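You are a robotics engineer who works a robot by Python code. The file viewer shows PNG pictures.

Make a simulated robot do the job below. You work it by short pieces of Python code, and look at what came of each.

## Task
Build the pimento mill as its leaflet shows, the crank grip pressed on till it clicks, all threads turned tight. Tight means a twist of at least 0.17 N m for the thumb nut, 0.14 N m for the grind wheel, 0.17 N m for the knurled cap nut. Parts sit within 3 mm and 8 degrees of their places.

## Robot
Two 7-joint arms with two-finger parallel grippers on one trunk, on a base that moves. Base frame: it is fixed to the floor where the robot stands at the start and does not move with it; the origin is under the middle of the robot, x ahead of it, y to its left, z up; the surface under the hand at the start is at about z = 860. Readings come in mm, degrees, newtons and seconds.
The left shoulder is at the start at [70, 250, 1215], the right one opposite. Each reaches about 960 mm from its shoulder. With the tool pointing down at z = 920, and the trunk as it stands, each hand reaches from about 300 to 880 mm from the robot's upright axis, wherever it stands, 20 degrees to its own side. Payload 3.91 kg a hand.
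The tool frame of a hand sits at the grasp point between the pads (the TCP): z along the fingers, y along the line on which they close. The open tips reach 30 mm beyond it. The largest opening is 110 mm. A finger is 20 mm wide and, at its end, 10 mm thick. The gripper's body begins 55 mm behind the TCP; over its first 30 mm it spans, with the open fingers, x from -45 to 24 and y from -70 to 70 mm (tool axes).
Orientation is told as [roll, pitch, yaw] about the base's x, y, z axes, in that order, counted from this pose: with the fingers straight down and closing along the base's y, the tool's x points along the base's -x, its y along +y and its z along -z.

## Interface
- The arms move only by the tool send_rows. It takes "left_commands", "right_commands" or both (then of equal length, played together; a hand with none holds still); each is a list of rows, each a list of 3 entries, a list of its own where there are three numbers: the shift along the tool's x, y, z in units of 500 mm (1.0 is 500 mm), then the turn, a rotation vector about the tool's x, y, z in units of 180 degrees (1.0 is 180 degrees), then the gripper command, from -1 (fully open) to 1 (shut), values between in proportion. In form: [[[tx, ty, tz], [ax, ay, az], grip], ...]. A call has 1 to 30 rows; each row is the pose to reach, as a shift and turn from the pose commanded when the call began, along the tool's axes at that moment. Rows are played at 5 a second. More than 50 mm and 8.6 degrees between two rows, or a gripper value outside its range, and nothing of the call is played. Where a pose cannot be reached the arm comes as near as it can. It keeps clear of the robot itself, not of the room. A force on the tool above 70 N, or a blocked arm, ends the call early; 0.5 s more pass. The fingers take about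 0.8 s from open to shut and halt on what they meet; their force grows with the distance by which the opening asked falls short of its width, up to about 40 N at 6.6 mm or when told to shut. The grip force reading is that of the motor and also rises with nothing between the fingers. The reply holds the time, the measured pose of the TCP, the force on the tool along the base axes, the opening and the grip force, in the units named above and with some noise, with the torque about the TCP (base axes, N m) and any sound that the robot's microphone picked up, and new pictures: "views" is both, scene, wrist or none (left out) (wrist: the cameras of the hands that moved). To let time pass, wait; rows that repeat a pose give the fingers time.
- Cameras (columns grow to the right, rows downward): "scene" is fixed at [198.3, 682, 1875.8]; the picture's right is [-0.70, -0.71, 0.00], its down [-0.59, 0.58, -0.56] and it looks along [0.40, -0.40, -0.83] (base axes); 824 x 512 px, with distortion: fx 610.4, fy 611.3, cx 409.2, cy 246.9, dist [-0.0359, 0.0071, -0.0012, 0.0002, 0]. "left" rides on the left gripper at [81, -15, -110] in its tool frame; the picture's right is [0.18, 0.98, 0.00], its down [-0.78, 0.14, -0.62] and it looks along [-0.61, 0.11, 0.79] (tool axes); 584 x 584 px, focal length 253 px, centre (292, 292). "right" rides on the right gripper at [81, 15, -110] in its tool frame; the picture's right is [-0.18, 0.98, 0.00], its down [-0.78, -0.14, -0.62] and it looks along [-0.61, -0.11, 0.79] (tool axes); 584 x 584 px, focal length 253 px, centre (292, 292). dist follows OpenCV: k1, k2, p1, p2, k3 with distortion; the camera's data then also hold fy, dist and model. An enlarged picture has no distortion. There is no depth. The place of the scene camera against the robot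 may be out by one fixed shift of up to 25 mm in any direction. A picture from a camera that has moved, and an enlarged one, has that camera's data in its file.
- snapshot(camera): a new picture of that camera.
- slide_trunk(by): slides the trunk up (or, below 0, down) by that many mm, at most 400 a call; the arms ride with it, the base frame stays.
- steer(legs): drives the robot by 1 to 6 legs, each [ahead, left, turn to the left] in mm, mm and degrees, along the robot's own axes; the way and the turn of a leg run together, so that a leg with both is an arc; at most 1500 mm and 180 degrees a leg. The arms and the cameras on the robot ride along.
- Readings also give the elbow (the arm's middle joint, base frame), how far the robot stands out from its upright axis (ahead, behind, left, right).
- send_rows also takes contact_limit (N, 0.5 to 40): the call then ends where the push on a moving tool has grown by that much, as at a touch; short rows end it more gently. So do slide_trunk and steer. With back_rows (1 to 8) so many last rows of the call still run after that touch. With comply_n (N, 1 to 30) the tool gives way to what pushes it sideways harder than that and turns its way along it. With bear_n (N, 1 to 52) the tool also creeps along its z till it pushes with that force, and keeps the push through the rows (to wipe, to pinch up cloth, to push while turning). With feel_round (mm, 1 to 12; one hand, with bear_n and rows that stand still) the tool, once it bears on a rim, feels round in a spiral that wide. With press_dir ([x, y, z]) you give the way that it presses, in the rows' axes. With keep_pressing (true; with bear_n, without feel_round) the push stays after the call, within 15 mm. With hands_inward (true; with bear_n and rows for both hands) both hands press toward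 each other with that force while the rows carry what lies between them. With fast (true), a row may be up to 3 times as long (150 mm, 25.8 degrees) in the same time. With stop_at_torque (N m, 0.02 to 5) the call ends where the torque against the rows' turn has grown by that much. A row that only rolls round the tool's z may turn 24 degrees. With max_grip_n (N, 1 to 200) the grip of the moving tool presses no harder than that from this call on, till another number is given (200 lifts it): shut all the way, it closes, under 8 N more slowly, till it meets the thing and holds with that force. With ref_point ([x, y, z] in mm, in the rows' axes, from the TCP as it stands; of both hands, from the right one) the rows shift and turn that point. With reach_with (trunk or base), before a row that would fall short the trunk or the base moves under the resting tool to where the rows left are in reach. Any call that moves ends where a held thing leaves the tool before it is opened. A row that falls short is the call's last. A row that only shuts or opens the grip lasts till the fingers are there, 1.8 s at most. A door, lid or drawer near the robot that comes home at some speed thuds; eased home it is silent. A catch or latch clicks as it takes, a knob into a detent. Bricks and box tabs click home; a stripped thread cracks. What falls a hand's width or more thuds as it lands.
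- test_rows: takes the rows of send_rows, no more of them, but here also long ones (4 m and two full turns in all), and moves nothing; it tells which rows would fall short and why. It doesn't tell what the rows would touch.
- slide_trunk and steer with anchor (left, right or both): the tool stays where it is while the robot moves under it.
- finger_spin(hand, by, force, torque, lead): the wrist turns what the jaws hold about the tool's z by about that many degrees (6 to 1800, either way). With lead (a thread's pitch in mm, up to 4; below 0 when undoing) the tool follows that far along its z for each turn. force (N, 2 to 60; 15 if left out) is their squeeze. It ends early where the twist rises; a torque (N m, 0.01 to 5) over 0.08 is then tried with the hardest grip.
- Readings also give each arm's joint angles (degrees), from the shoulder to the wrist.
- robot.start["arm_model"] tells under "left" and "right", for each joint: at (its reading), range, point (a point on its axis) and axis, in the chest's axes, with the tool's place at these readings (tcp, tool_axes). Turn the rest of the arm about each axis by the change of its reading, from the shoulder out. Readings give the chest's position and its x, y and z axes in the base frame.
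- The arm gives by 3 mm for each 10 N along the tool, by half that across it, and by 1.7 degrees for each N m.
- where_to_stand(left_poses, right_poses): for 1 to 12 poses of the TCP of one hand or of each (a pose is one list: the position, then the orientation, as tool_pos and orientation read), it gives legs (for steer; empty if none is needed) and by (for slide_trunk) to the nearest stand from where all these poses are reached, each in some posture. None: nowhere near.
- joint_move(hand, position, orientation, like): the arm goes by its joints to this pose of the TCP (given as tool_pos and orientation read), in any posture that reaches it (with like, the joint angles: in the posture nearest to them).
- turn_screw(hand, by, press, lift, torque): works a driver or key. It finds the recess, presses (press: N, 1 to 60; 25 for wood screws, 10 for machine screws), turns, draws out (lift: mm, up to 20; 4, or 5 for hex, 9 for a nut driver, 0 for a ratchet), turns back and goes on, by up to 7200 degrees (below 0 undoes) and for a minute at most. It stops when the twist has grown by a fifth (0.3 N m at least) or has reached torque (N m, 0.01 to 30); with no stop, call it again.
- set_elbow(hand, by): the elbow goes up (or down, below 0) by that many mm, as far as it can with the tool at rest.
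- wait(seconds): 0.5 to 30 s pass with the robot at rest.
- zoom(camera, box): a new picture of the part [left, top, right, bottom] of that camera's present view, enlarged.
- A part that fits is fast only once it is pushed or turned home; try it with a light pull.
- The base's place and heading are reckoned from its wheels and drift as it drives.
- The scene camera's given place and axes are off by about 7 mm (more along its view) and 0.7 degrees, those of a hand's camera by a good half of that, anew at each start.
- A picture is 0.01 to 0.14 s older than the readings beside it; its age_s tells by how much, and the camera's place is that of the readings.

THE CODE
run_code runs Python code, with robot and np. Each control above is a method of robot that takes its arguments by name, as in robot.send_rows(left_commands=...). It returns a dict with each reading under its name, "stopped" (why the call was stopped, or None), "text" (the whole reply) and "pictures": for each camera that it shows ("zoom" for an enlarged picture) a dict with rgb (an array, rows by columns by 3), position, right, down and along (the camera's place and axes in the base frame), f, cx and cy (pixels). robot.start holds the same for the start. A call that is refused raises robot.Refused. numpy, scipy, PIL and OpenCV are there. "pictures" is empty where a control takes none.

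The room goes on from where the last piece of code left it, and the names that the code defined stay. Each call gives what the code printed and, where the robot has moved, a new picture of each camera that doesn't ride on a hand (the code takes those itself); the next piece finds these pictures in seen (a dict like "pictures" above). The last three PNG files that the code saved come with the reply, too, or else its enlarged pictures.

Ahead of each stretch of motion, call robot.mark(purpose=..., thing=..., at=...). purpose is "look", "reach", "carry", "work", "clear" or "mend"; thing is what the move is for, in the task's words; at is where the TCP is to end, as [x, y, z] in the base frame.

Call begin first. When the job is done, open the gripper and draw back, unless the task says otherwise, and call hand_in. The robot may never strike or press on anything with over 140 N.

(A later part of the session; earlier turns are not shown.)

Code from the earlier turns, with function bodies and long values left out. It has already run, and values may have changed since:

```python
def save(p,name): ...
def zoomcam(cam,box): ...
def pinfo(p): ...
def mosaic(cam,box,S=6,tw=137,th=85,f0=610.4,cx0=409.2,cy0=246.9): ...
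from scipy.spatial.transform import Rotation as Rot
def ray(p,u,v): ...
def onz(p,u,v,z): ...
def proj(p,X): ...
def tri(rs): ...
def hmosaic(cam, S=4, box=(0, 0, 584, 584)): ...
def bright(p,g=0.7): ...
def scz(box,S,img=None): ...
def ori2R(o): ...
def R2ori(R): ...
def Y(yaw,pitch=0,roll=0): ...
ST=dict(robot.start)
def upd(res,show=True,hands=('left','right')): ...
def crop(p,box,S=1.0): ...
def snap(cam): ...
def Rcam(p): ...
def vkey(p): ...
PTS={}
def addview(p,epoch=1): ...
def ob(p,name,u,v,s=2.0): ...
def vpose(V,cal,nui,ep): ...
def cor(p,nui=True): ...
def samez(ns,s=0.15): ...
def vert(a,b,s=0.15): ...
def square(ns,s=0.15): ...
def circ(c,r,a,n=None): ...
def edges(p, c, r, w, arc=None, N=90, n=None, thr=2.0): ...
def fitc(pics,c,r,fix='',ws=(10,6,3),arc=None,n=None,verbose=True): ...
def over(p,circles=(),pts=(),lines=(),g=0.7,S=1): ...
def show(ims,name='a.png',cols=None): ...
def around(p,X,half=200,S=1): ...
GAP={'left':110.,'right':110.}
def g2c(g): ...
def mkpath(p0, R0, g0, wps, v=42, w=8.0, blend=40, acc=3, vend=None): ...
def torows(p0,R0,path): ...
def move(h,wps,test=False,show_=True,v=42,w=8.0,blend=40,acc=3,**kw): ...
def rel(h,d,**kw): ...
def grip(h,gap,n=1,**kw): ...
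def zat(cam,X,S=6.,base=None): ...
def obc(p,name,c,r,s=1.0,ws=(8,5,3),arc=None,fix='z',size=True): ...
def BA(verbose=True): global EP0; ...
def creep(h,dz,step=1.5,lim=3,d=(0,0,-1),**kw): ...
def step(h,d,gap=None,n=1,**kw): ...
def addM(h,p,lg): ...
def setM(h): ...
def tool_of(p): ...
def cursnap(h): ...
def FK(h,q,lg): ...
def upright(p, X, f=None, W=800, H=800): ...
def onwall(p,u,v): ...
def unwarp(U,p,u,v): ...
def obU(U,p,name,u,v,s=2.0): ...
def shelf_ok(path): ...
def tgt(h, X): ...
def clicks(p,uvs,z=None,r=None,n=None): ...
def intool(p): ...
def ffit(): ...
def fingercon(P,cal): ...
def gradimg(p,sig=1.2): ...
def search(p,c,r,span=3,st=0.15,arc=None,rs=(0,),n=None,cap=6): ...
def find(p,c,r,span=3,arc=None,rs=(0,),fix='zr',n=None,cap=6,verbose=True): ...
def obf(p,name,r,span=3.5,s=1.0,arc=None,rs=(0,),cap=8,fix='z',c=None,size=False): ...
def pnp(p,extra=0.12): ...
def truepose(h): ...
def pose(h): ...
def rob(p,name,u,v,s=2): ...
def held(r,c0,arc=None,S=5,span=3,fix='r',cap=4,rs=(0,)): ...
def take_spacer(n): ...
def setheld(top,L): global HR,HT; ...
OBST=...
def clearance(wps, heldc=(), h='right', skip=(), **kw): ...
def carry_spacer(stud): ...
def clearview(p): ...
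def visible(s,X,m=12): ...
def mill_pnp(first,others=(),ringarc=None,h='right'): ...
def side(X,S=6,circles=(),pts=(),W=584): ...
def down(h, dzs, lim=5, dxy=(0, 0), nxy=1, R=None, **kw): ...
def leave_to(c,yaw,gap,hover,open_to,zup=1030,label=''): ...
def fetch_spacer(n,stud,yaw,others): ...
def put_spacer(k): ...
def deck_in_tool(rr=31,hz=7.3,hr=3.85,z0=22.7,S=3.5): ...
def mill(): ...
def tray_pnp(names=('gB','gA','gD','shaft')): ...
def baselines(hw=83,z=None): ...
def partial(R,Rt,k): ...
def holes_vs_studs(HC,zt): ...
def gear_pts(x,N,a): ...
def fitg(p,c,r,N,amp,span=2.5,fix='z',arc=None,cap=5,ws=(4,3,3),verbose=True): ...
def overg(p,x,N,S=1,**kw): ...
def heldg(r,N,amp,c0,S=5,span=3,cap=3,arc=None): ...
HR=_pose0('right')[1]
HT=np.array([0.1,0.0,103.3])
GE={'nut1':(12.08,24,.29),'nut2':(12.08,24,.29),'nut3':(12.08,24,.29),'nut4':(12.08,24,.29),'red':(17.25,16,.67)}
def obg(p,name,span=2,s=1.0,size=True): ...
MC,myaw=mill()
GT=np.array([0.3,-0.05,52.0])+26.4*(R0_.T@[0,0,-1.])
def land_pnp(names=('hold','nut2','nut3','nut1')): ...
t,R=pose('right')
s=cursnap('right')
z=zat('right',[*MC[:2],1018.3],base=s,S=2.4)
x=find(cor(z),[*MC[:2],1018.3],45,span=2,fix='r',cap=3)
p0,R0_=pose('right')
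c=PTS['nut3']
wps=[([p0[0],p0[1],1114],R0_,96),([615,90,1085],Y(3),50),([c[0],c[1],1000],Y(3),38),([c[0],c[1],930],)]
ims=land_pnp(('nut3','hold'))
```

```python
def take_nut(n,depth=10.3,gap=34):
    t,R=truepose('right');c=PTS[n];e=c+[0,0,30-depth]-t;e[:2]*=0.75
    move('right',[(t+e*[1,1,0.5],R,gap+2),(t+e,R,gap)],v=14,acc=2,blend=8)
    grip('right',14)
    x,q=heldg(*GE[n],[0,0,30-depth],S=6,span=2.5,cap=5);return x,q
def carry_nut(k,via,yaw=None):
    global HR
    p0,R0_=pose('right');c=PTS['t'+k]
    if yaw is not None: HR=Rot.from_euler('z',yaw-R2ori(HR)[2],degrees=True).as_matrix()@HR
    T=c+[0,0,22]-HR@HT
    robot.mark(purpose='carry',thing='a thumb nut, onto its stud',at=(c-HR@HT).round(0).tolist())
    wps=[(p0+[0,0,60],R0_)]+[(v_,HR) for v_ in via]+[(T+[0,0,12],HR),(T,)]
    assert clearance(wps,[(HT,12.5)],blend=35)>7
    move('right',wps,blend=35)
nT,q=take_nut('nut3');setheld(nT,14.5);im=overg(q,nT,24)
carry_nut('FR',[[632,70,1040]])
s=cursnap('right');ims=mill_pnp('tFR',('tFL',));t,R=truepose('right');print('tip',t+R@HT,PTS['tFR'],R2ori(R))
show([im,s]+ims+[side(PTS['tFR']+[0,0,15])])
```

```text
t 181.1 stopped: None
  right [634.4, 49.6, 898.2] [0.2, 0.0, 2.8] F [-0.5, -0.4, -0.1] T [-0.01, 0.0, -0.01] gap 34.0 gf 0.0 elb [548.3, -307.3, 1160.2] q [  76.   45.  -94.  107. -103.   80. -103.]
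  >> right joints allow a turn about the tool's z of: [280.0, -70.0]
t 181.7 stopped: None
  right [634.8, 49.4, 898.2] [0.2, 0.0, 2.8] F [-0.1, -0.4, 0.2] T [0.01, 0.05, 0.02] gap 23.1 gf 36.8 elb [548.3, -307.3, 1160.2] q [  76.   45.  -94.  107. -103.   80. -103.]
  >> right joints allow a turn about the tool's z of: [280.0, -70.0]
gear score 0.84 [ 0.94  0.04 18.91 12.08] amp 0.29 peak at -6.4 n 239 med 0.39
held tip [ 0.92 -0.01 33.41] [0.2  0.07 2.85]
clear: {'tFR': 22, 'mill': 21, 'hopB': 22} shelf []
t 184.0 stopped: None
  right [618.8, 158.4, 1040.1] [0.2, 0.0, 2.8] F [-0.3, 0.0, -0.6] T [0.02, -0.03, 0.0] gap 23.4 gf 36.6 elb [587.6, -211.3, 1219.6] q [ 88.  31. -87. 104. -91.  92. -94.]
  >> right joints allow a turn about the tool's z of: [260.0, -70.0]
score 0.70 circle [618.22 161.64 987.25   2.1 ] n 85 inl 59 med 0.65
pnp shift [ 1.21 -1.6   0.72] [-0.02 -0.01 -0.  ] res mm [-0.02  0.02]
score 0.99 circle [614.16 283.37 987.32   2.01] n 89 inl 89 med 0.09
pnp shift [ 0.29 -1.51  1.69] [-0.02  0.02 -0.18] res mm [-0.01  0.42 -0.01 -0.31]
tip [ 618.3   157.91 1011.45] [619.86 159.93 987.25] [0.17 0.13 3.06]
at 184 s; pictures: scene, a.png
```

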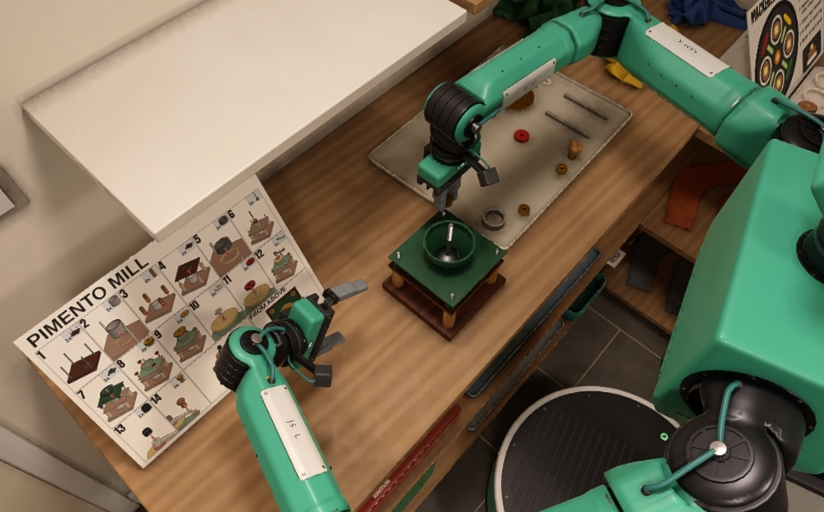

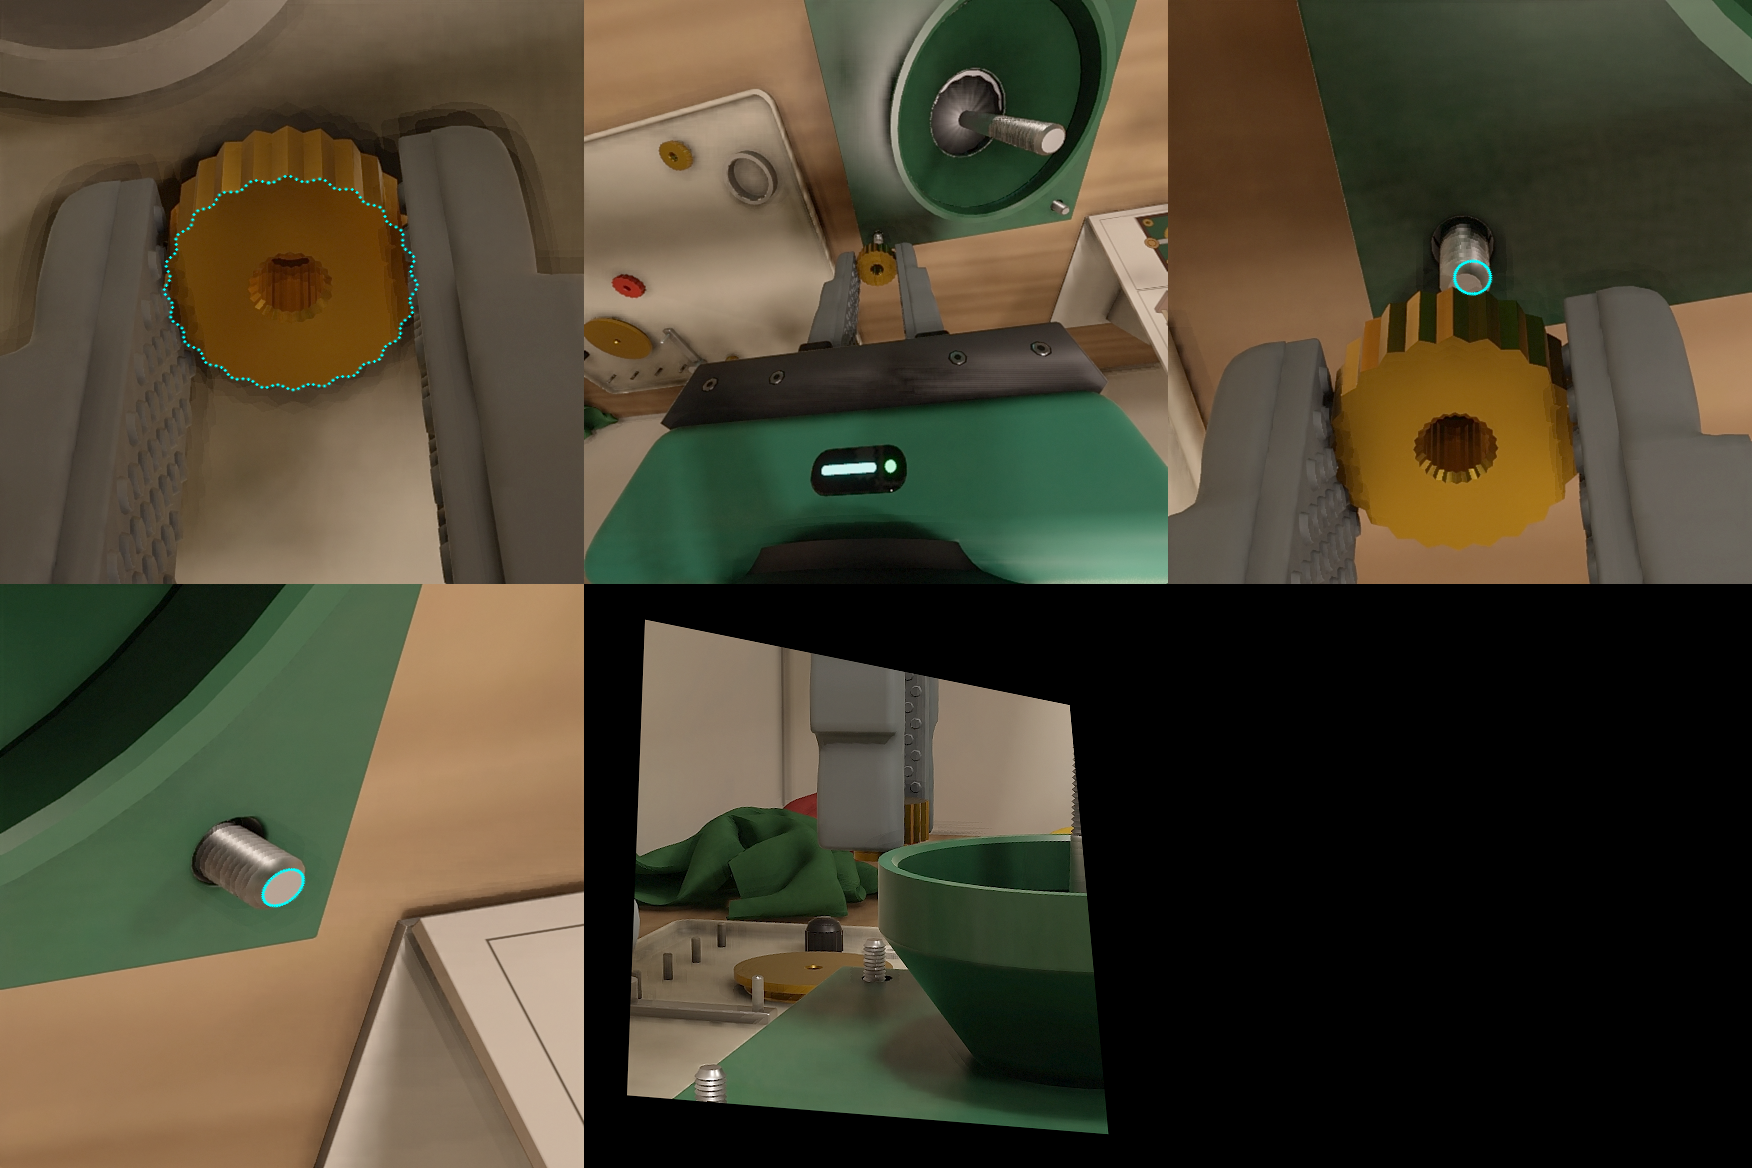

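```python
LM={'hrimB':(45,2.2,3),'hold':(24,5,4),'tFL':(2,6,12),'tFR':(2,6,12),'tNL':(2,6,12),'tNR':(2,6,12),'shaftB':(3,6,12),'wash':(12,6,5)}
def pnp2(names,span0=3.5,h='right'):
    s=cursnap(h);clearview(s);ims=[];first=True
    for n in names:
        if not visible(s,PTS[n],10): print('not visible',n);continue
        sp=span0 if first else 1.8
        if n in GE: z=zat(h,PTS[n],base=s);x=obg(z,n,span=sp,size=False)
        else:
            r,S,cap=LM[n];z=zat(h,PTS[n],base=s,S=S);x=obf(z,n,r,span=sp,cap=cap,s=1.0 if S>3 else 0.7,arc=LM_ARC.get(n))
        ims.append(over(cor(z),[x[:4]]));pnp(s);first=False
    return ims
LM_ARC={}
ims=pnp2(('tFL','hold','nut2','hrimB'));t,R=truepose('right');print('tip',t+R@HT,PTS['tFR'],R2ori(R))
z=zat('right',[*MC[:2],1064.8],base=s);x=find(cor(z),[*MC[:2],1064.8],3,span=3,cap=12,fix='r');PTS['shaftB']=x[:3].copy();ims.append(over(cor(z),[x]))
z=zat('right',PTS['tFR'],base=s);ims.append(over(cor(z),[[*PTS['tFR'],2]]))
nT,q=heldg(*GE['nut3'],nT[:3],S=6,span=1,cap=5)
show(ims)
```

```text
score 0.99 circle [612.57 284.52 987.32   2.  ] n 89 inl 89 med 0.08
pnp shift [ 0.4  -0.48 -0.16] [-0.   -0.01  0.  ] res mm [-0.01  0.  ]
score 0.87 circle [588.07  34.44 882.15  23.95] n 81 inl 80 med 0.07
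pnp shift [ 0.34 -0.54 -0.06] [ 0.   -0.01  0.01] res mm [-0.01  0.01 -0.   -0.02]
gear score 0.96 [559.2  -27.23 881.21  12.08] amp 0.30 peak at -3.1 n 239 med 0.03
pnp shift [ 0.34 -0.54 -0.01] [ 0.   -0.02  0.  ] res mm [-0.01  0.01  0.06 -0.04 -0.04  0.02]
score 0.76 circle [ 553.94  218.41 1018.87   45.06] n 67 inl 66 med 0.14
pnp shift [ 0.43 -0.54 -0.  ] [ 0.02 -0.02  0.  ] res mm [ 0.01 -0.02  0.05 -0.05 -0.04  0.01 -0.01  0.06]
tip [ 618.34  158.85 1009.7 ] [619.86 159.93 987.25] [0.26 0.16 2.89]
score 0.98 circle [ 555.18  217.99 1064.9     3.  ] n 89 inl 86 med 0.36
gear score 0.92 [ 0.9   0.03 19.04 12.08] amp 0.30 peak at -6.3 n 239 med 0.04
at 184 s; pictures: a.png
```

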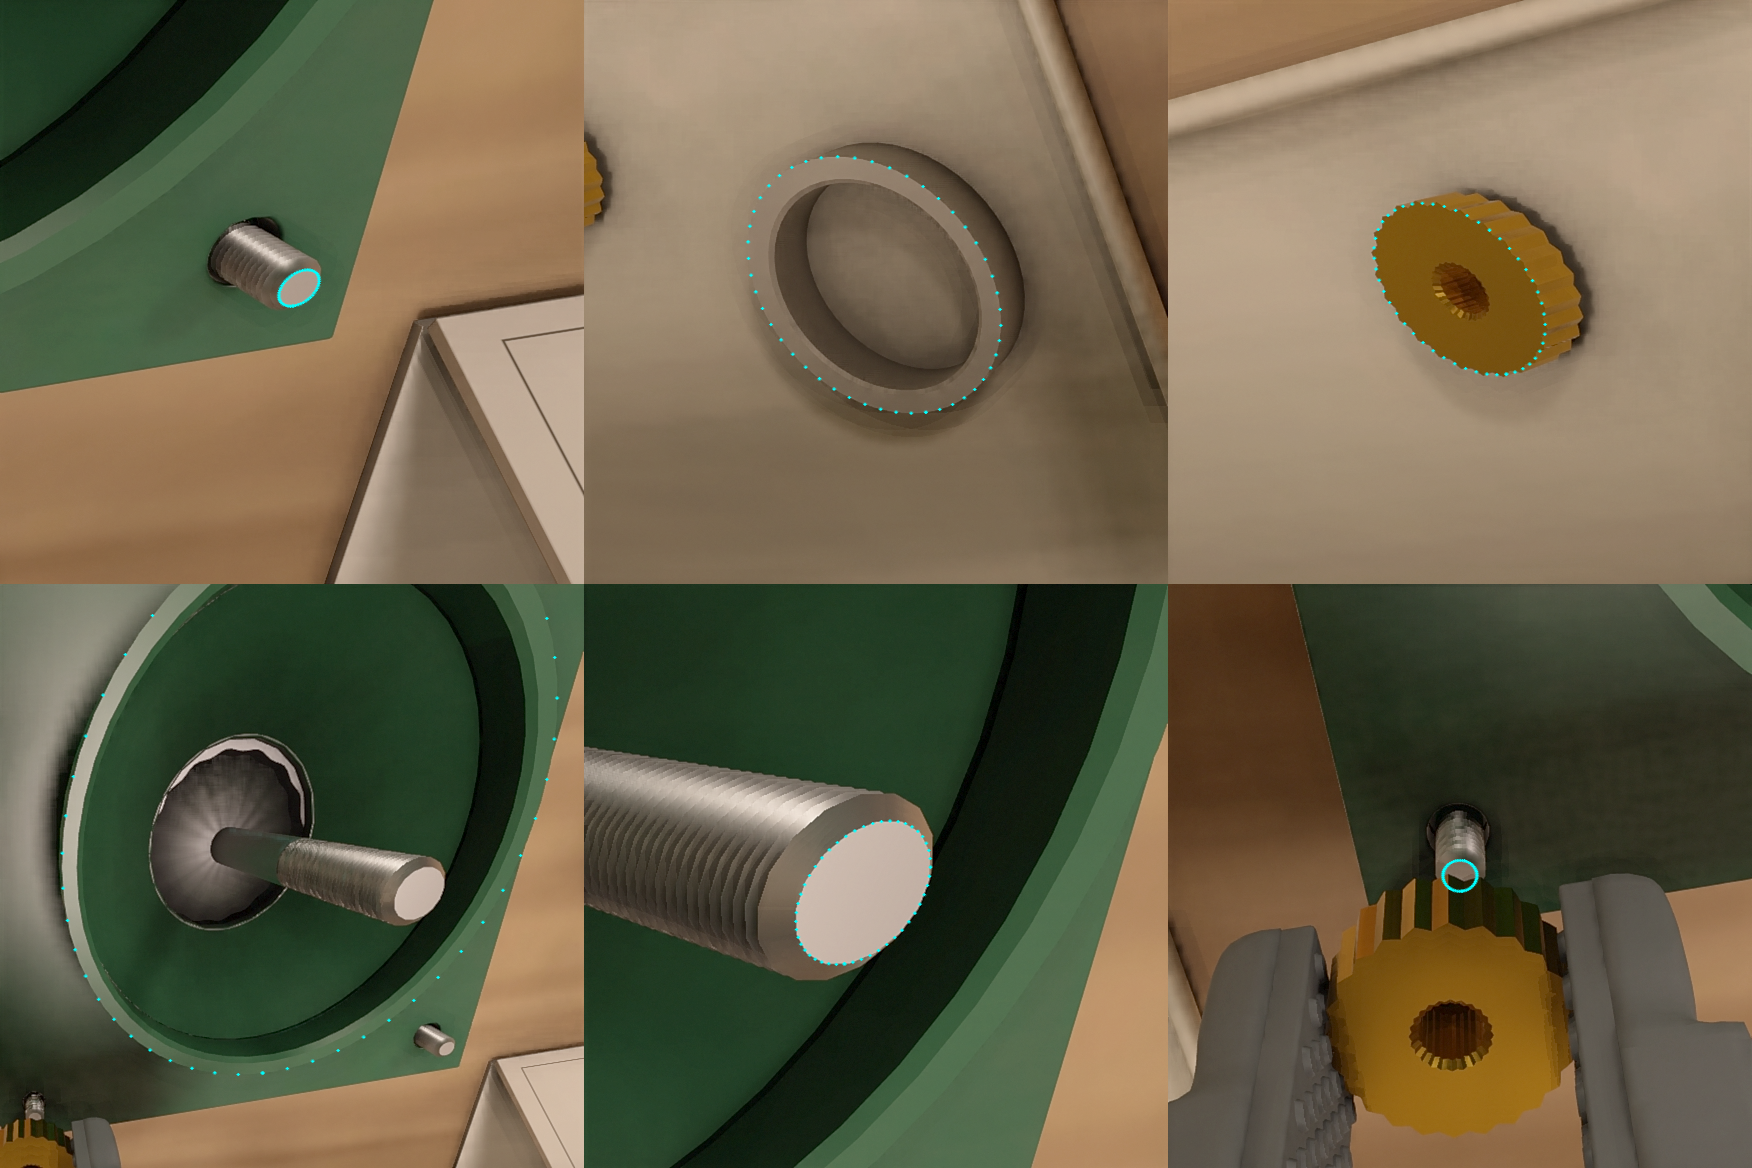

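```python
def approach(c,names,above=3.0,k=0.8):
    t,R=truepose('right');e=np.array(c)+[0,0,above]-(t+R@HT);e[:2]*=k
    move('right',[(t+e*[1,1,0.6],R),(t+e,R)],v=12,acc=2,blend=6)
    pnp2(names);t,R=truepose('right');e=np.array(c)-(t+R@HT);print('to go',e,R2ori(R));return e
HT=nT[:3]+14.5*(HR.T@[0,0,-1.])
e=approach(PTS['tFR'],('tFL','hold','hrimB'))
assert np.linalg.norm(e[:2])<2
res=down('right',[(1,1),(-e[2]+12,1.5)],lim=3,dxy=e[:2]*0.8)
pnp2(('tFL','hold','hrimB'));t,R=truepose('right');print('nut bottom - tip',t+R@HT-PTS['tFR'],R2ori(R))
x,q=heldg(*GE['nut3'],nT[:3],S=6,span=1,cap=5);show([overg(q,x,24),side(PTS['tFR'])])
```

```text
t 185.0 stopped: None
  right [620.3, 162.6, 1022.9] [0.2, 0.0, 2.8] F [-0.7, 0.0, -0.2] T [0.05, -0.01, -0.01] gap 23.4 gf 36.9 elb [586.7, -212.3, 1211.0] q [ 86.  31. -88. 103. -93.  90. -94.]
  >> right joints allow a turn about the tool's z of: [270.0, -70.0]
score 0.99 circle [613.18 284.61 987.32   2.01] n 89 inl 89 med 0.09
pnp shift [-0.06 -0.41 -0.35] [ 0.   -0.01 -0.  ] res mm [-0.01 -0.  ]
score 0.88 circle [587.95  33.69 882.15  24.02] n 84 inl 84 med 0.08
pnp shift [ 0.12 -0.1  -0.79] [ 0.01 -0.    0.02] res mm [-0.01  0.01  0.02 -0.03]
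score 0.63 circle [ 554.01  218.53 1018.87   44.99] n 56 inl 56 med 0.15
pnp shift [ 0.15 -0.22 -0.78] [0.02 0.02 0.02] res mm [ 0.03 -0.01  0.02 -0.05 -0.05  0.03]
to go [ 0.33 -1.44 -3.28] [0.2  0.14 2.87]
t 187.2 stopped: stopped in row 8 (right hand): the force on the tool changed by as much as was asked; the commanded pose now lies on the row's line, as far along as the tool got
  right [619.9, 160.9, 1013.6] [0.2, 0.1, 2.9] F [-2.2, 0.6, -0.6] T [0.0, 0.05, 0.02] gap 23.4 gf 37.1 elb [589.0, -211.4, 1204.2] q [ 86.  31. -89. 103. -94.  90. -94.]
  >> right joints allow a turn about the tool's z of: [270.0, -70.0]
  >> stopped in row 8 (right hand): the force on the tool changed by as much as was asked; the commanded pose now lies on the row's line, as far along as the tool got
score 0.99 circle [613.04 284.27 987.32   2.01] n 89 inl 89 med 0.09
pnp shift [-0.01 -0.21 -0.18] [ 0. -0. -0.] res mm [-0. -0.]
score 0.89 circle [588.07  33.66 882.15  24.02] n 86 inl 85 med 0.09
pnp shift [ 0.14  0.11 -0.6 ] [ 0.01 -0.01  0.03] res mm [-0.01  0.02  0.02 -0.06]
score 0.57 circle [ 553.93  218.37 1018.87   45.08] n 46 inl 45 med 0.15
pnp shift [ 0.24  0.15 -0.59] [ 0.03 -0.01  0.03] res mm [ 0.01 -0.01 -0.   -0.08 -0.    0.06]
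nut bottom - tip [-0.2   0.03 -5.33] [0.24 0.21 2.96]
gear score 0.92 [ 1.08  0.07 18.88 12.08] amp 0.30 peak at -6.5 n 239 med 0.47
at 187 s; pictures: scene, a.png
```

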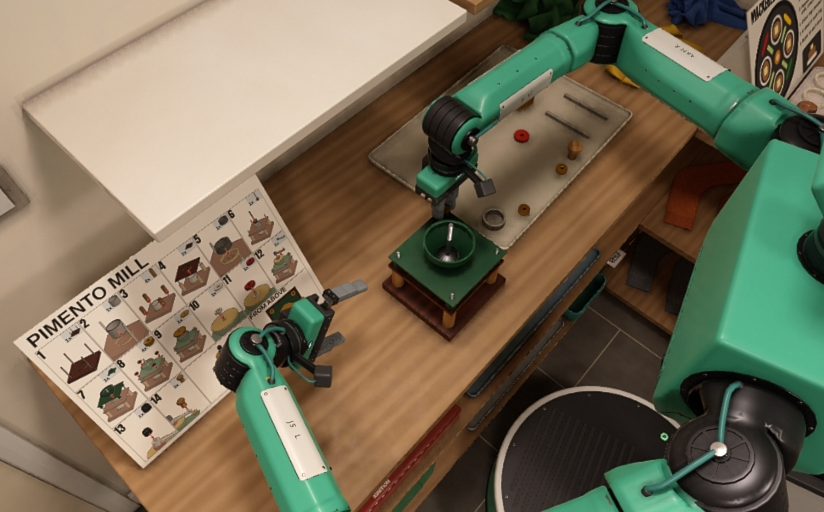

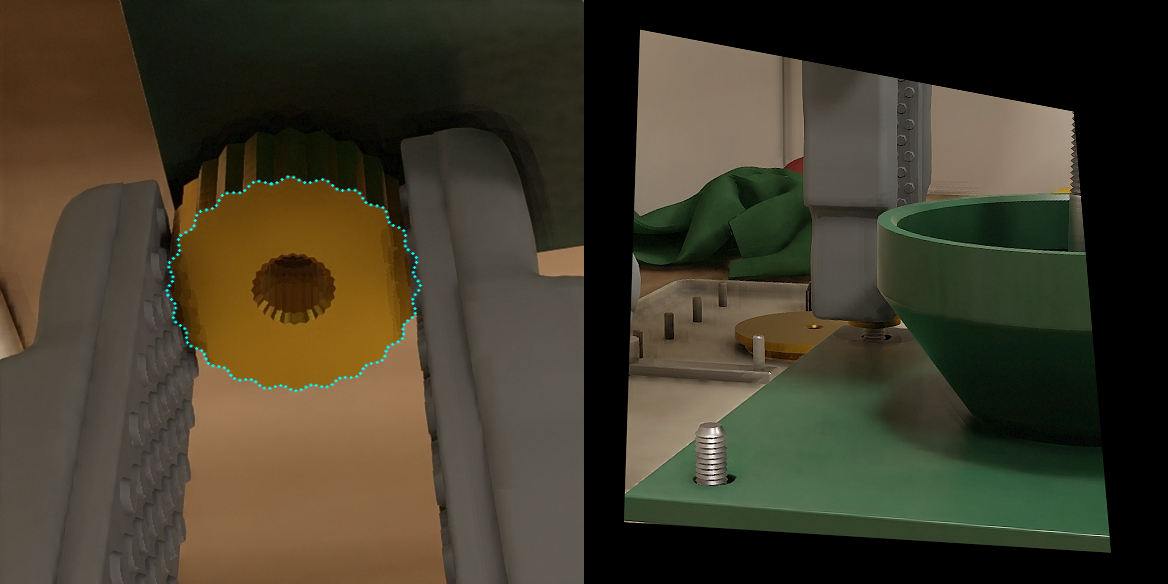

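```python
def turn(deg,ref=None,st=20.,dz=0.,dxy=(0,0),h='right',**kw):
    n=int(np.ceil(abs(deg)/st));rows=[[[dxy[0]*(i+1)/n/500,dxy[1]*(i+1)/n/500,dz*(i+1)/n/500],[0,0,deg*(i+1)/n/180],g2c(GAP[h])] for i in range(n)]
    if ref is not None: kw['ref_point']=[float(a) for a in ref]
    return upd(robot.send_rows(**{h+'_commands':rows},**kw),hands=(h,))
robot.mark(purpose='work',thing='the thumb nut, screwed down tight',at=[620,160,1010])
res=turn(240,ref=[1.0,0.05,0],bear_n=4,stop_at_torque=0.15)
s=cursnap('right');x,q=heldg(*GE['nut3'],nT[:3],S=6,span=1.5,cap=5);show([s,overg(q,x,24),side(PTS['tFR'])]);print(pose('right')[0])
```

```text
t 190.1 stopped: None
  right [619.8, 160.4, 1011.9] [0.2, 0.1, 122.7] F [-2.0, 1.1, 4.0] T [0.02, 0.02, 0.03] gap 23.4 gf 37.2 elb [583.5, -208.9, 1164.1] q [ 78.  30. -79. 103. -99.  97. 145.]
  >> right joints allow a turn about the tool's z of: [30.0, -310.0]
gear score 0.88 [ 1.18  0.09 18.61 12.08] amp 0.30 peak at -6.4 n 238 med 0.42
[ 619.98  160.93 1014.5 ]
at 190 s; pictures: scene, a.png
```

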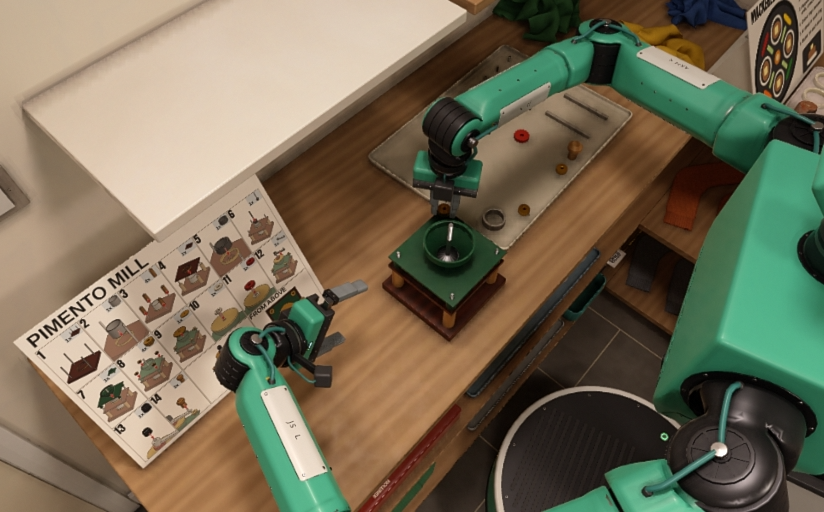

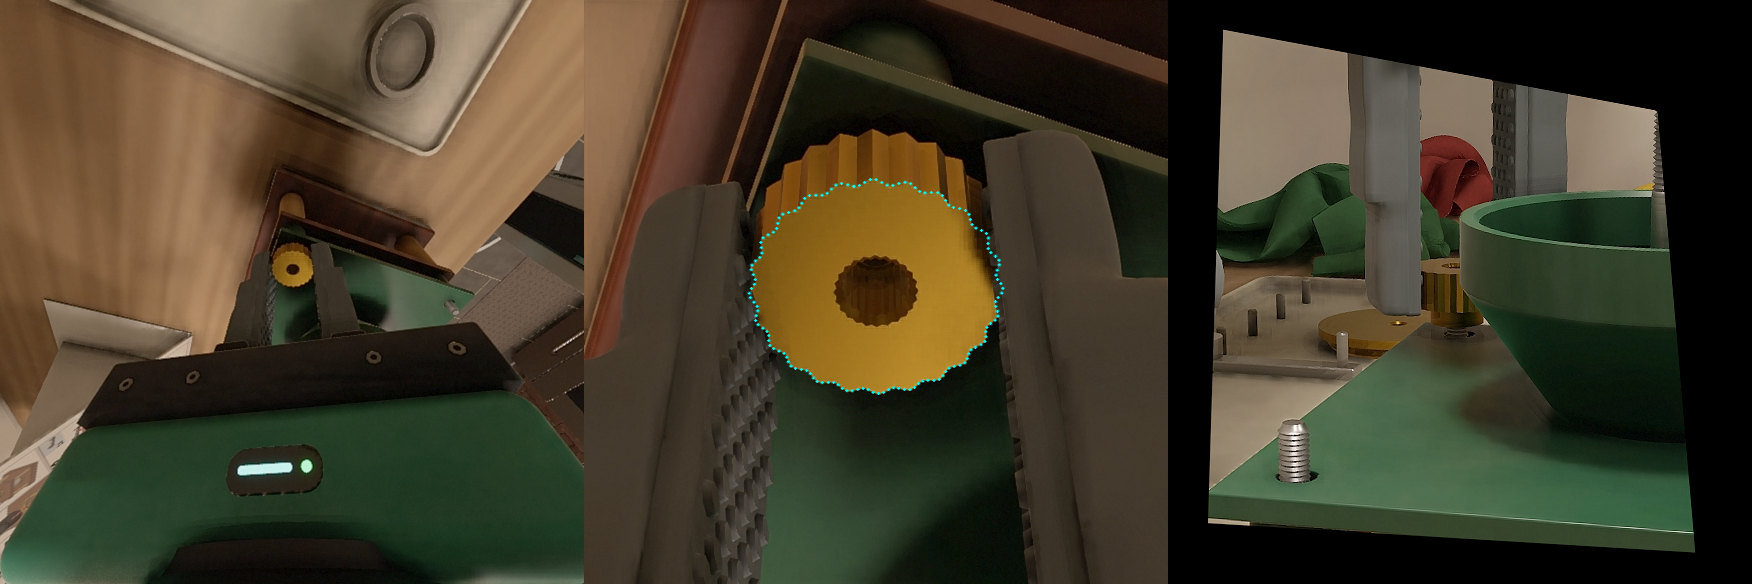

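```python
grip('right',32)
res=turn(-290,st=23.5,dxy=(1.1,0.1),dz=-1.5)
x,q=heldg(*GE['nut3'],[0,0,19],S=6,span=2.5,cap=5);im=overg(q,x,24)
assert np.hypot(x[0],x[1])<1.6
res=upd(robot.finger_spin(hand='right',by=1800,force=15,torque=0.25,lead=1.0),hands=('right',));GAP['right']=res['right_finger_gap']
x,q=heldg(*GE['nut3'],[0,0,19],S=6,span=2.5,cap=5);show([im,overg(q,x,24),side(PTS['tFR'])]);print(pose('right')[0])
```

```text
t 191.7 stopped: None
  right [620.1, 160.1, 1012.0] [-0.3, 0.0, 123.1] F [-0.1, 0.4, 0.4] T [-0.03, -0.02, -0.01] gap 32.1 gf 0.1 elb [582.0, -208.4, 1160.2] q [  78.   30.  -79.  103. -100.   97.  145.]
  >> right joints allow a turn about the tool's z of: [30.0, -310.0]
t 194.7 stopped: None
  right [620.2, 158.6, 1011.6] [0.1, 0.1, 53.1] F [0.1, 0.0, -0.4] T [0.01, -0.02, -0.03] gap 32.1 gf 0.0 elb [586.5, -211.7, 1204.6] q [  85.   31.  -88.  103.  -95.   90. -144.]
  >> right joints allow a turn about the tool's z of: [320.0, -20.0]
gear score 0.96 [-1.08  1.67 18.22 12.08] amp 0.31 peak at -1.5 n 239 med 0.05
Traceback (most recent call last):
  File "code86", line 5, in <module>
    assert np.hypot(x[0],x[1])<1.6
           ^^^^^^^^^^^^^^^^^^^^^^^
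AssertionError
at 195 s; pictures: scene, 540_zoom.png
```

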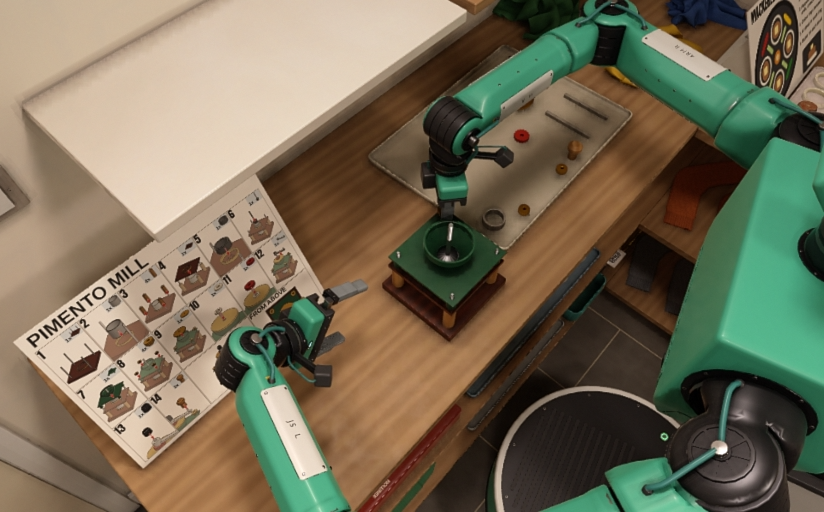

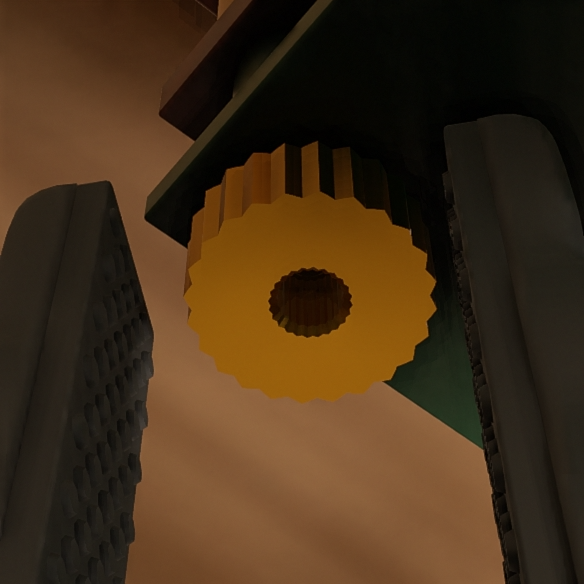

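```python
def nudge(d,gap=None,h='right'):
    if gap is not None: GAP[h]=gap
    return upd(robot.send_rows(**{h+'_commands':[[[d[0]/500,d[1]/500,d[2]/500],[0,0,0],g2c(GAP[h])]]*2}),hands=(h,))
nudge([-0.9,1.3,-0.7],gap=30)
x,q=heldg(*GE['nut3'],[0,0,19],S=6,span=2.5,cap=5);im=overg(q,x,24)
assert np.hypot(x[0],x[1])<1.6
res=upd(robot.finger_spin(hand='right',by=1800,force=15,torque=0.25,lead=1.0),hands=('right',));GAP['right']=res['right_finger_gap']
x,q=heldg(*GE['nut3'],[0,0,19],S=6,span=2.5,cap=5);show([im,overg(q,x,24),side(PTS['tFR'])]);print(pose('right')[0])
```

```text
t 195.7 stopped: None
  right [619.9, 159.5, 1012.6] [0.1, 0.0, 53.1] F [0.2, -0.2, -0.2] T [-0.01, 0.05, -0.01] gap 30.3 gf 0.1 elb [585.2, -212.5, 1200.0] q [  85.   31.  -88.  103.  -95.   90. -144.]
  >> right joints allow a turn about the tool's z of: [320.0, -20.0]
gear score 0.94 [ 0.17  0.41 18.39 12.08] amp 0.30 peak at -0.9 n 239 med 0.01
t 257.3 stopped: None
  right [618.7, 160.0, 1009.0] [-0.1, 0.1, 112.9] F [0.0, 0.4, -0.3] T [0.0, 0.01, -0.02] gap 37.9 gf 0.0 elb [570.1, -198.3, 1106.7] q [  68.   28.  -67.  103. -107.  106.  153.]
  >> fingers rolled: 1200.0
  >> strokes: 7
gear score 0.88 [ 0.17 -0.25 19.   12.08] amp 0.30 peak at 2.0 n 239 med 0.48
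[ 619.68  160.32 1011.64]
at 257 s; pictures: scene, a.png
```

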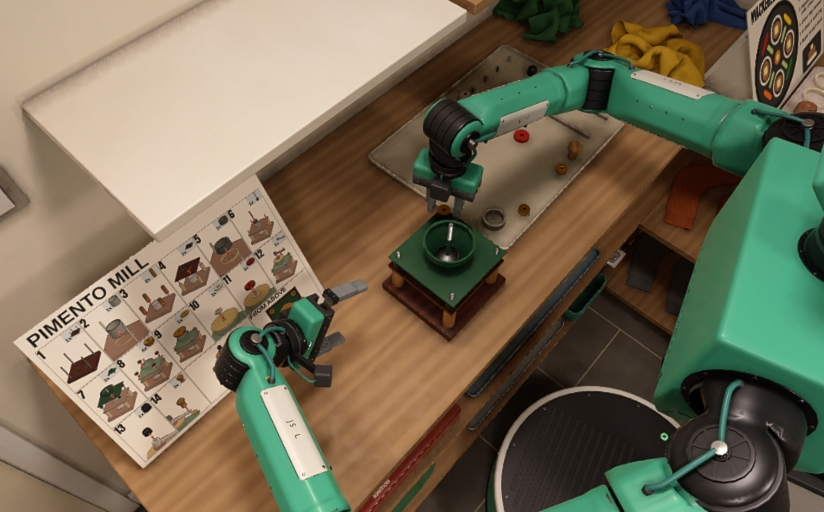

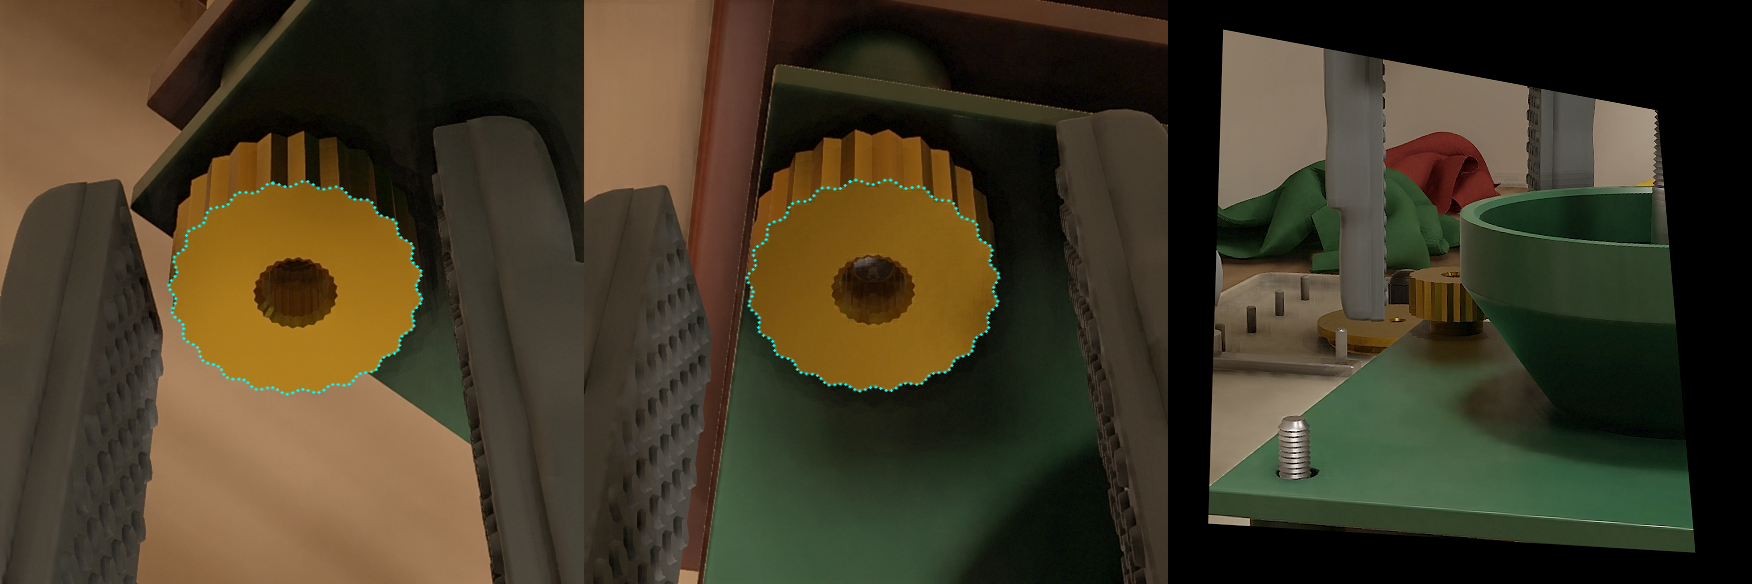

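```python
res=upd(robot.finger_spin(hand='right',by=1080,force=15,torque=0.25,lead=1.0),hands=('right',));GAP['right']=res['right_finger_gap']
x,q=heldg(*GE['nut3'],[0,0,19],S=6,span=2.5,cap=5);show([cursnap('right'),overg(q,x,24),side(PTS['tFR'])]);print(pose('right')[0])
```

```text
t 292.3 stopped: the twist at the wrist rose to the torque asked for
  right [619.3, 160.5, 1011.3] [0.3, 0.6, 146.5] F [-0.1, -0.2, 0.6] T [-0.01, -0.02, 0.01] gap 37.2 gf 0.0 elb [575.5, -196.8, 1119.7] q [  70.   28.  -70.  103. -106.  104.  120.]
  >> fingers rolled: 321.0
  >> strokes: 4
  >> stopped: the twist at the wrist rose to the torque asked for
gear score 1.00 [ 1.17  0.64 19.44 12.08] amp 0.31 peak at 2.5 n 239 med 0.47
[ 619.23  160.74 1012.74]
at 292 s; pictures: scene, a.png
```

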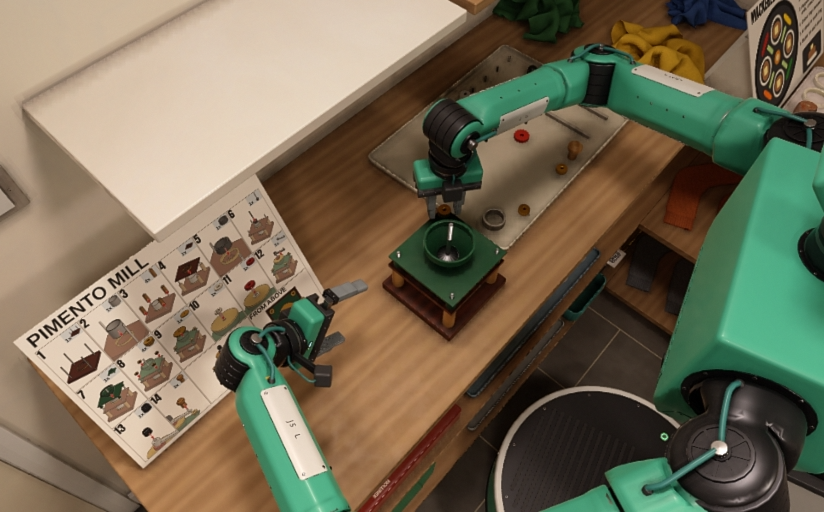

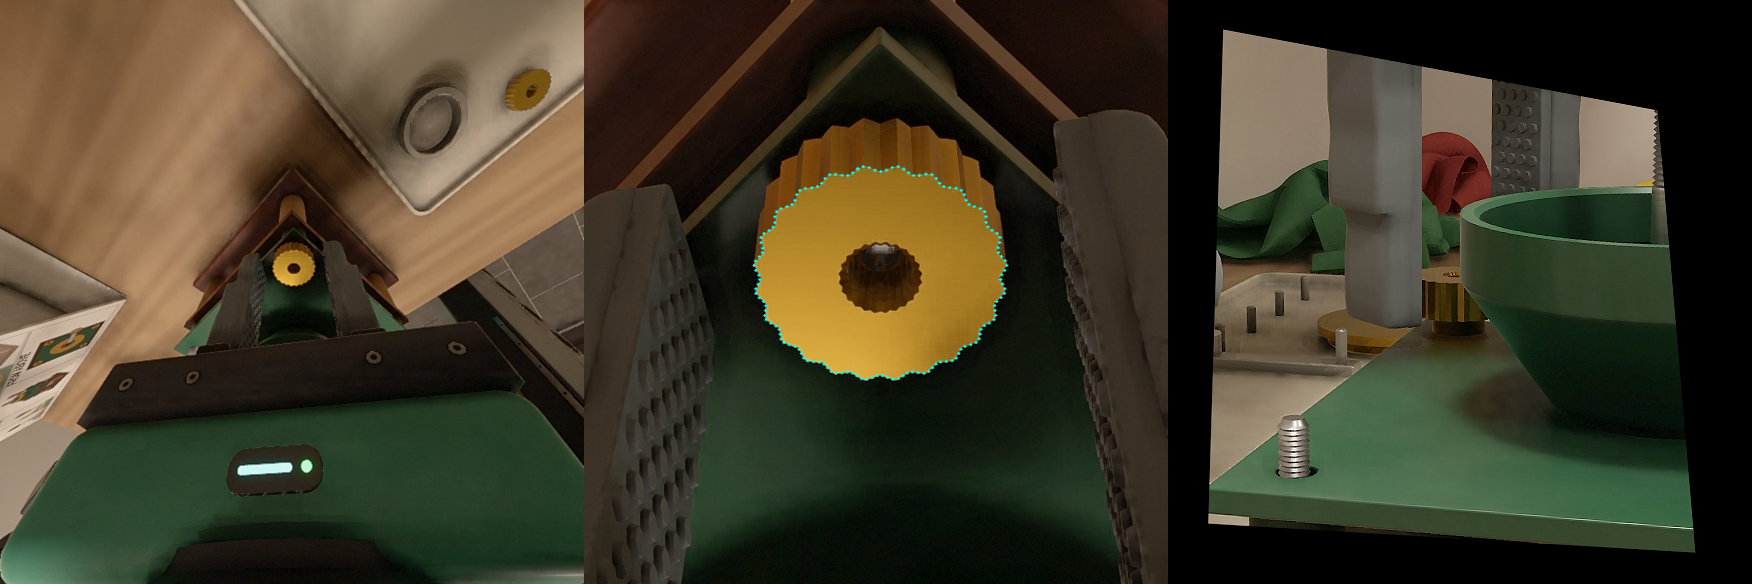

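```python
ims=pnp2(('hold','nut2'));t,R=truepose('right');print(t,R2ori(R),'nut top',t+R@x[:3])
zl=zat('left',PTS['tFR'],S=6);U=upright(cor(zl),PTS['tFR']-[0,0,5],f=6000,W=700,H=600)
s=cursnap('right');z=zat('right',PTS['tFR'],base=s,S=4)
c=PTS['tFR'];Q=Rot.from_euler('z',myaw,degrees=True).as_matrix();K=np.array([MC[0],MC[1],976.9])+Q@[74,-74,0]
show([over(U,[[*c[:2],976.9,7.5],[*c[:2],991.4,12.4]]),over(cor(z),[[*c[:2],991.4,12.1]],lines=[(K,K+Q@[-40,0,0]),(K,K+Q@[0,40,0])])])
```

```text
score 0.86 circle [587.76  34.73 882.15  23.89] n 88 inl 87 med 0.08
pnp shift [ 0.19 -0.35  0.03] [ 0.01  0.   -0.  ] res mm [ 0.   -0.01]
gear score 0.86 [559.33 -27.14 881.21  12.06] amp 0.31 peak at -3.1 n 238 med 0.02
pnp shift [ 0.41 -0.18  0.62] [0.01 0.01 0.  ] res mm [-0.05  0.01  0.04 -0.01]
[ 619.53  160.   1012.52] [  0.28   0.59 146.46] nut top [620.26 158.62 993.1 ]
at 292 s; pictures: a.png
```

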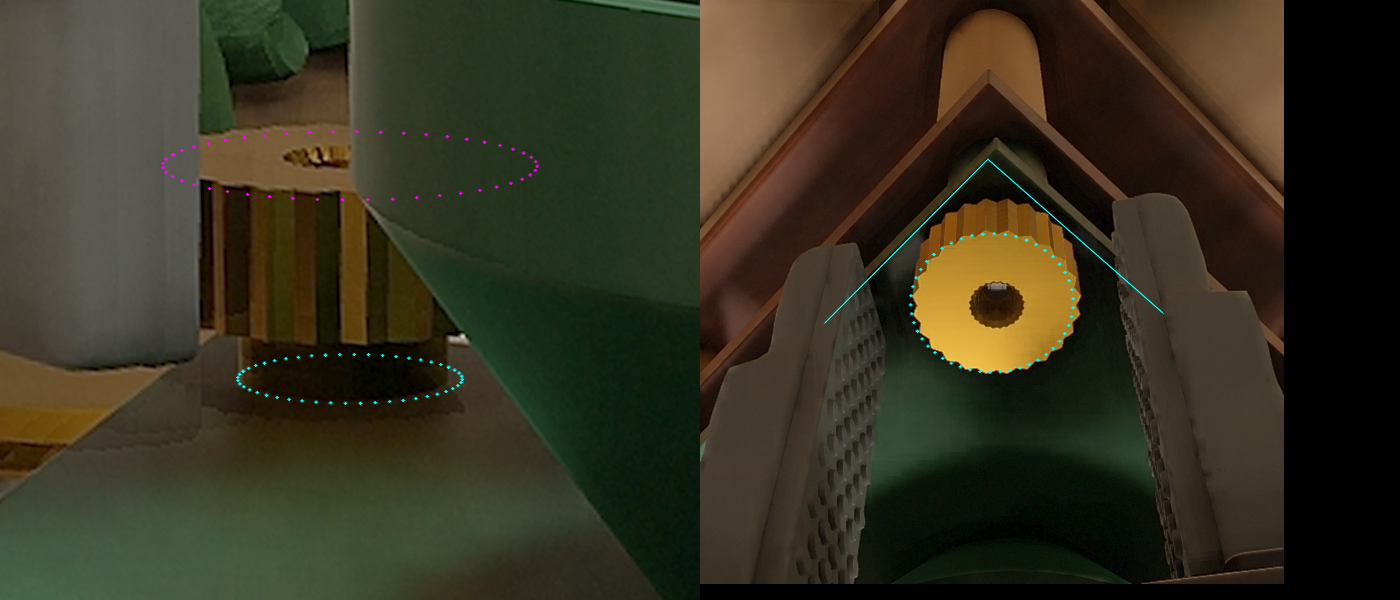

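```python
def yaw_now(): return R2ori(pose('right')[1])[2]
def unwind_to(pts,yaw_end,gap,frac):
    # waypoints with the wrist turning counter-clockwise to yaw_end on the way
    y0=yaw_now();q7=ST['right_joint angles'][6];d=(yaw_end-y0)%360
    if q7-d<-165: d-=360
    return [(p,Y(y0+d*f),gap) for p,f in zip(pts,frac)]
def goto_nut(n,via,lift=1075,yaw=3,label='the next thumb nut',gap=38,hover=930):
    p0,R0_=pose('right');c=PTS[n]
    robot.mark(purpose='reach',thing=label,at=[round(c[0]),round(c[1]),round(c[2]+20)])
    pts=[[p0[0],p0[1],lift]]+via+[[c[0],c[1],985],[c[0],c[1],hover]]
    fr=[0.1]+list(np.linspace(0.1,0.9,len(via)+2)[1:-1])+[0.9,1]
    wps=unwind_to(pts,yaw,gap,fr);assert clearance(wps,blend=30)>4
    move('right',wps,blend=30,w=8.3)
def nut_pnp(n,extra=()):
    ims=pnp2((n,)+tuple(extra),span0=5);print(truepose('right')[0],R2ori(truepose('right')[1]));return ims
OBST.pop('tFR');OBST['nFR']=(*PTS['tFR'][:2],12.5,992)
goto_nut('nut2',[[590,40,1040]],lift=1060)
ims=nut_pnp('nut2',('hold',));show([cursnap('right')]+ims)
```

```text
clear: {'mill': 7, 'shaftB': 37, 'hopB': 22, 'nFR': 1} shelf []
Traceback (most recent call last):
  File "code90", line 18, in <module>
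    goto_nut('nut2',[[590,40,1040]],lift=1060)
    ~~~~~~~~^^^^^^^^^^^^^^^^^^^^^^^^^^^^^^^^^^
  File "code90", line 13, in goto_nut
    wps=unwind_to(pts,yaw,gap,fr);assert clearance(wps,blend=30)>4
                                         ^^^^^^^^^^^^^^^^^^^^^^^^^
AssertionError
at 292 s; pictures: none, as the robot has not moved
```

```python
def clearance(wps,heldc=(),h='right',skip=(),**kw):
    p0,R0=pose(h);path=mkpath(p0,R0,GAP[h],wps,v=6,w=2,blend=kw.get('blend',40));out={}
    for p,R,g in path:
        pts=[(p+R@np.array(c,float),r) for c,r in heldc]+[(p+R@[x,s*(g/2+6),30],6) for s in(-1,1) for x in(-5,5)]+[(p+R@[x,s*(g/2+9),5],9) for s in(-1,1) for x in(-4,4)]+[(p+R@[-10,y,-55],36) for y in(-40,0,40)]
        for n,(x,y,r,zt) in OBST.items():
            if n in skip: continue
            for X,rr in pts:
                d=np.hypot(max(0,np.hypot(X[0]-x,X[1]-y)-r-rr),max(0,X[2]-zt));out[n]=min(out.get(n,1e9),d)
    print('clear:',{k:round(v) for k,v in out.items() if v<45},'shelf',shelf_ok(path)[:2]);return min(out.values())
goto_nut('nut2',[[590,40,1040]],lift=1060)
ims=nut_pnp('nut2',('hold',));show([cursnap('right')]+ims)
```

```text
clear: {'mill': 7, 'shaftB': 37, 'hopB': 24, 'nFR': 6} shelf []
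t 298.5 stopped: None
  right [559.1, -27.4, 926.9] [0.0, 0.1, 2.7] F [-0.1, 0.2, -0.5] T [0.0, 0.02, -0.02] gap 37.2 gf 0.1 elb [488.5, -390.5, 1152.8] q [  68.   59.  -85.  125. -107.   85. -100.]
  >> right joints allow a turn about the tool's z of: [280.0, -70.0]
gear score 0.75 [559.86 -26.9  881.21  12.24] amp 0.30 peak at -3.2 n 239 med 0.01
pnp shift [-0.49 -0.46 -0.23] [ 0.01 -0.01 -0.  ] res mm [-0.01 -0.01]
score 0.63 circle [588.34  34.87 882.15  24.2 ] n 61 inl 59 med 0.08
pnp shift [ 0.03 -0.54 -1.31] [ 0.01 -0.01 -0.01] res mm [ 0.03  0.04 -0.05 -0.07]
[558.94 -27.97 929.71] [ 0.01 -0.09  2.84]
at 299 s; pictures: scene, a.png
```

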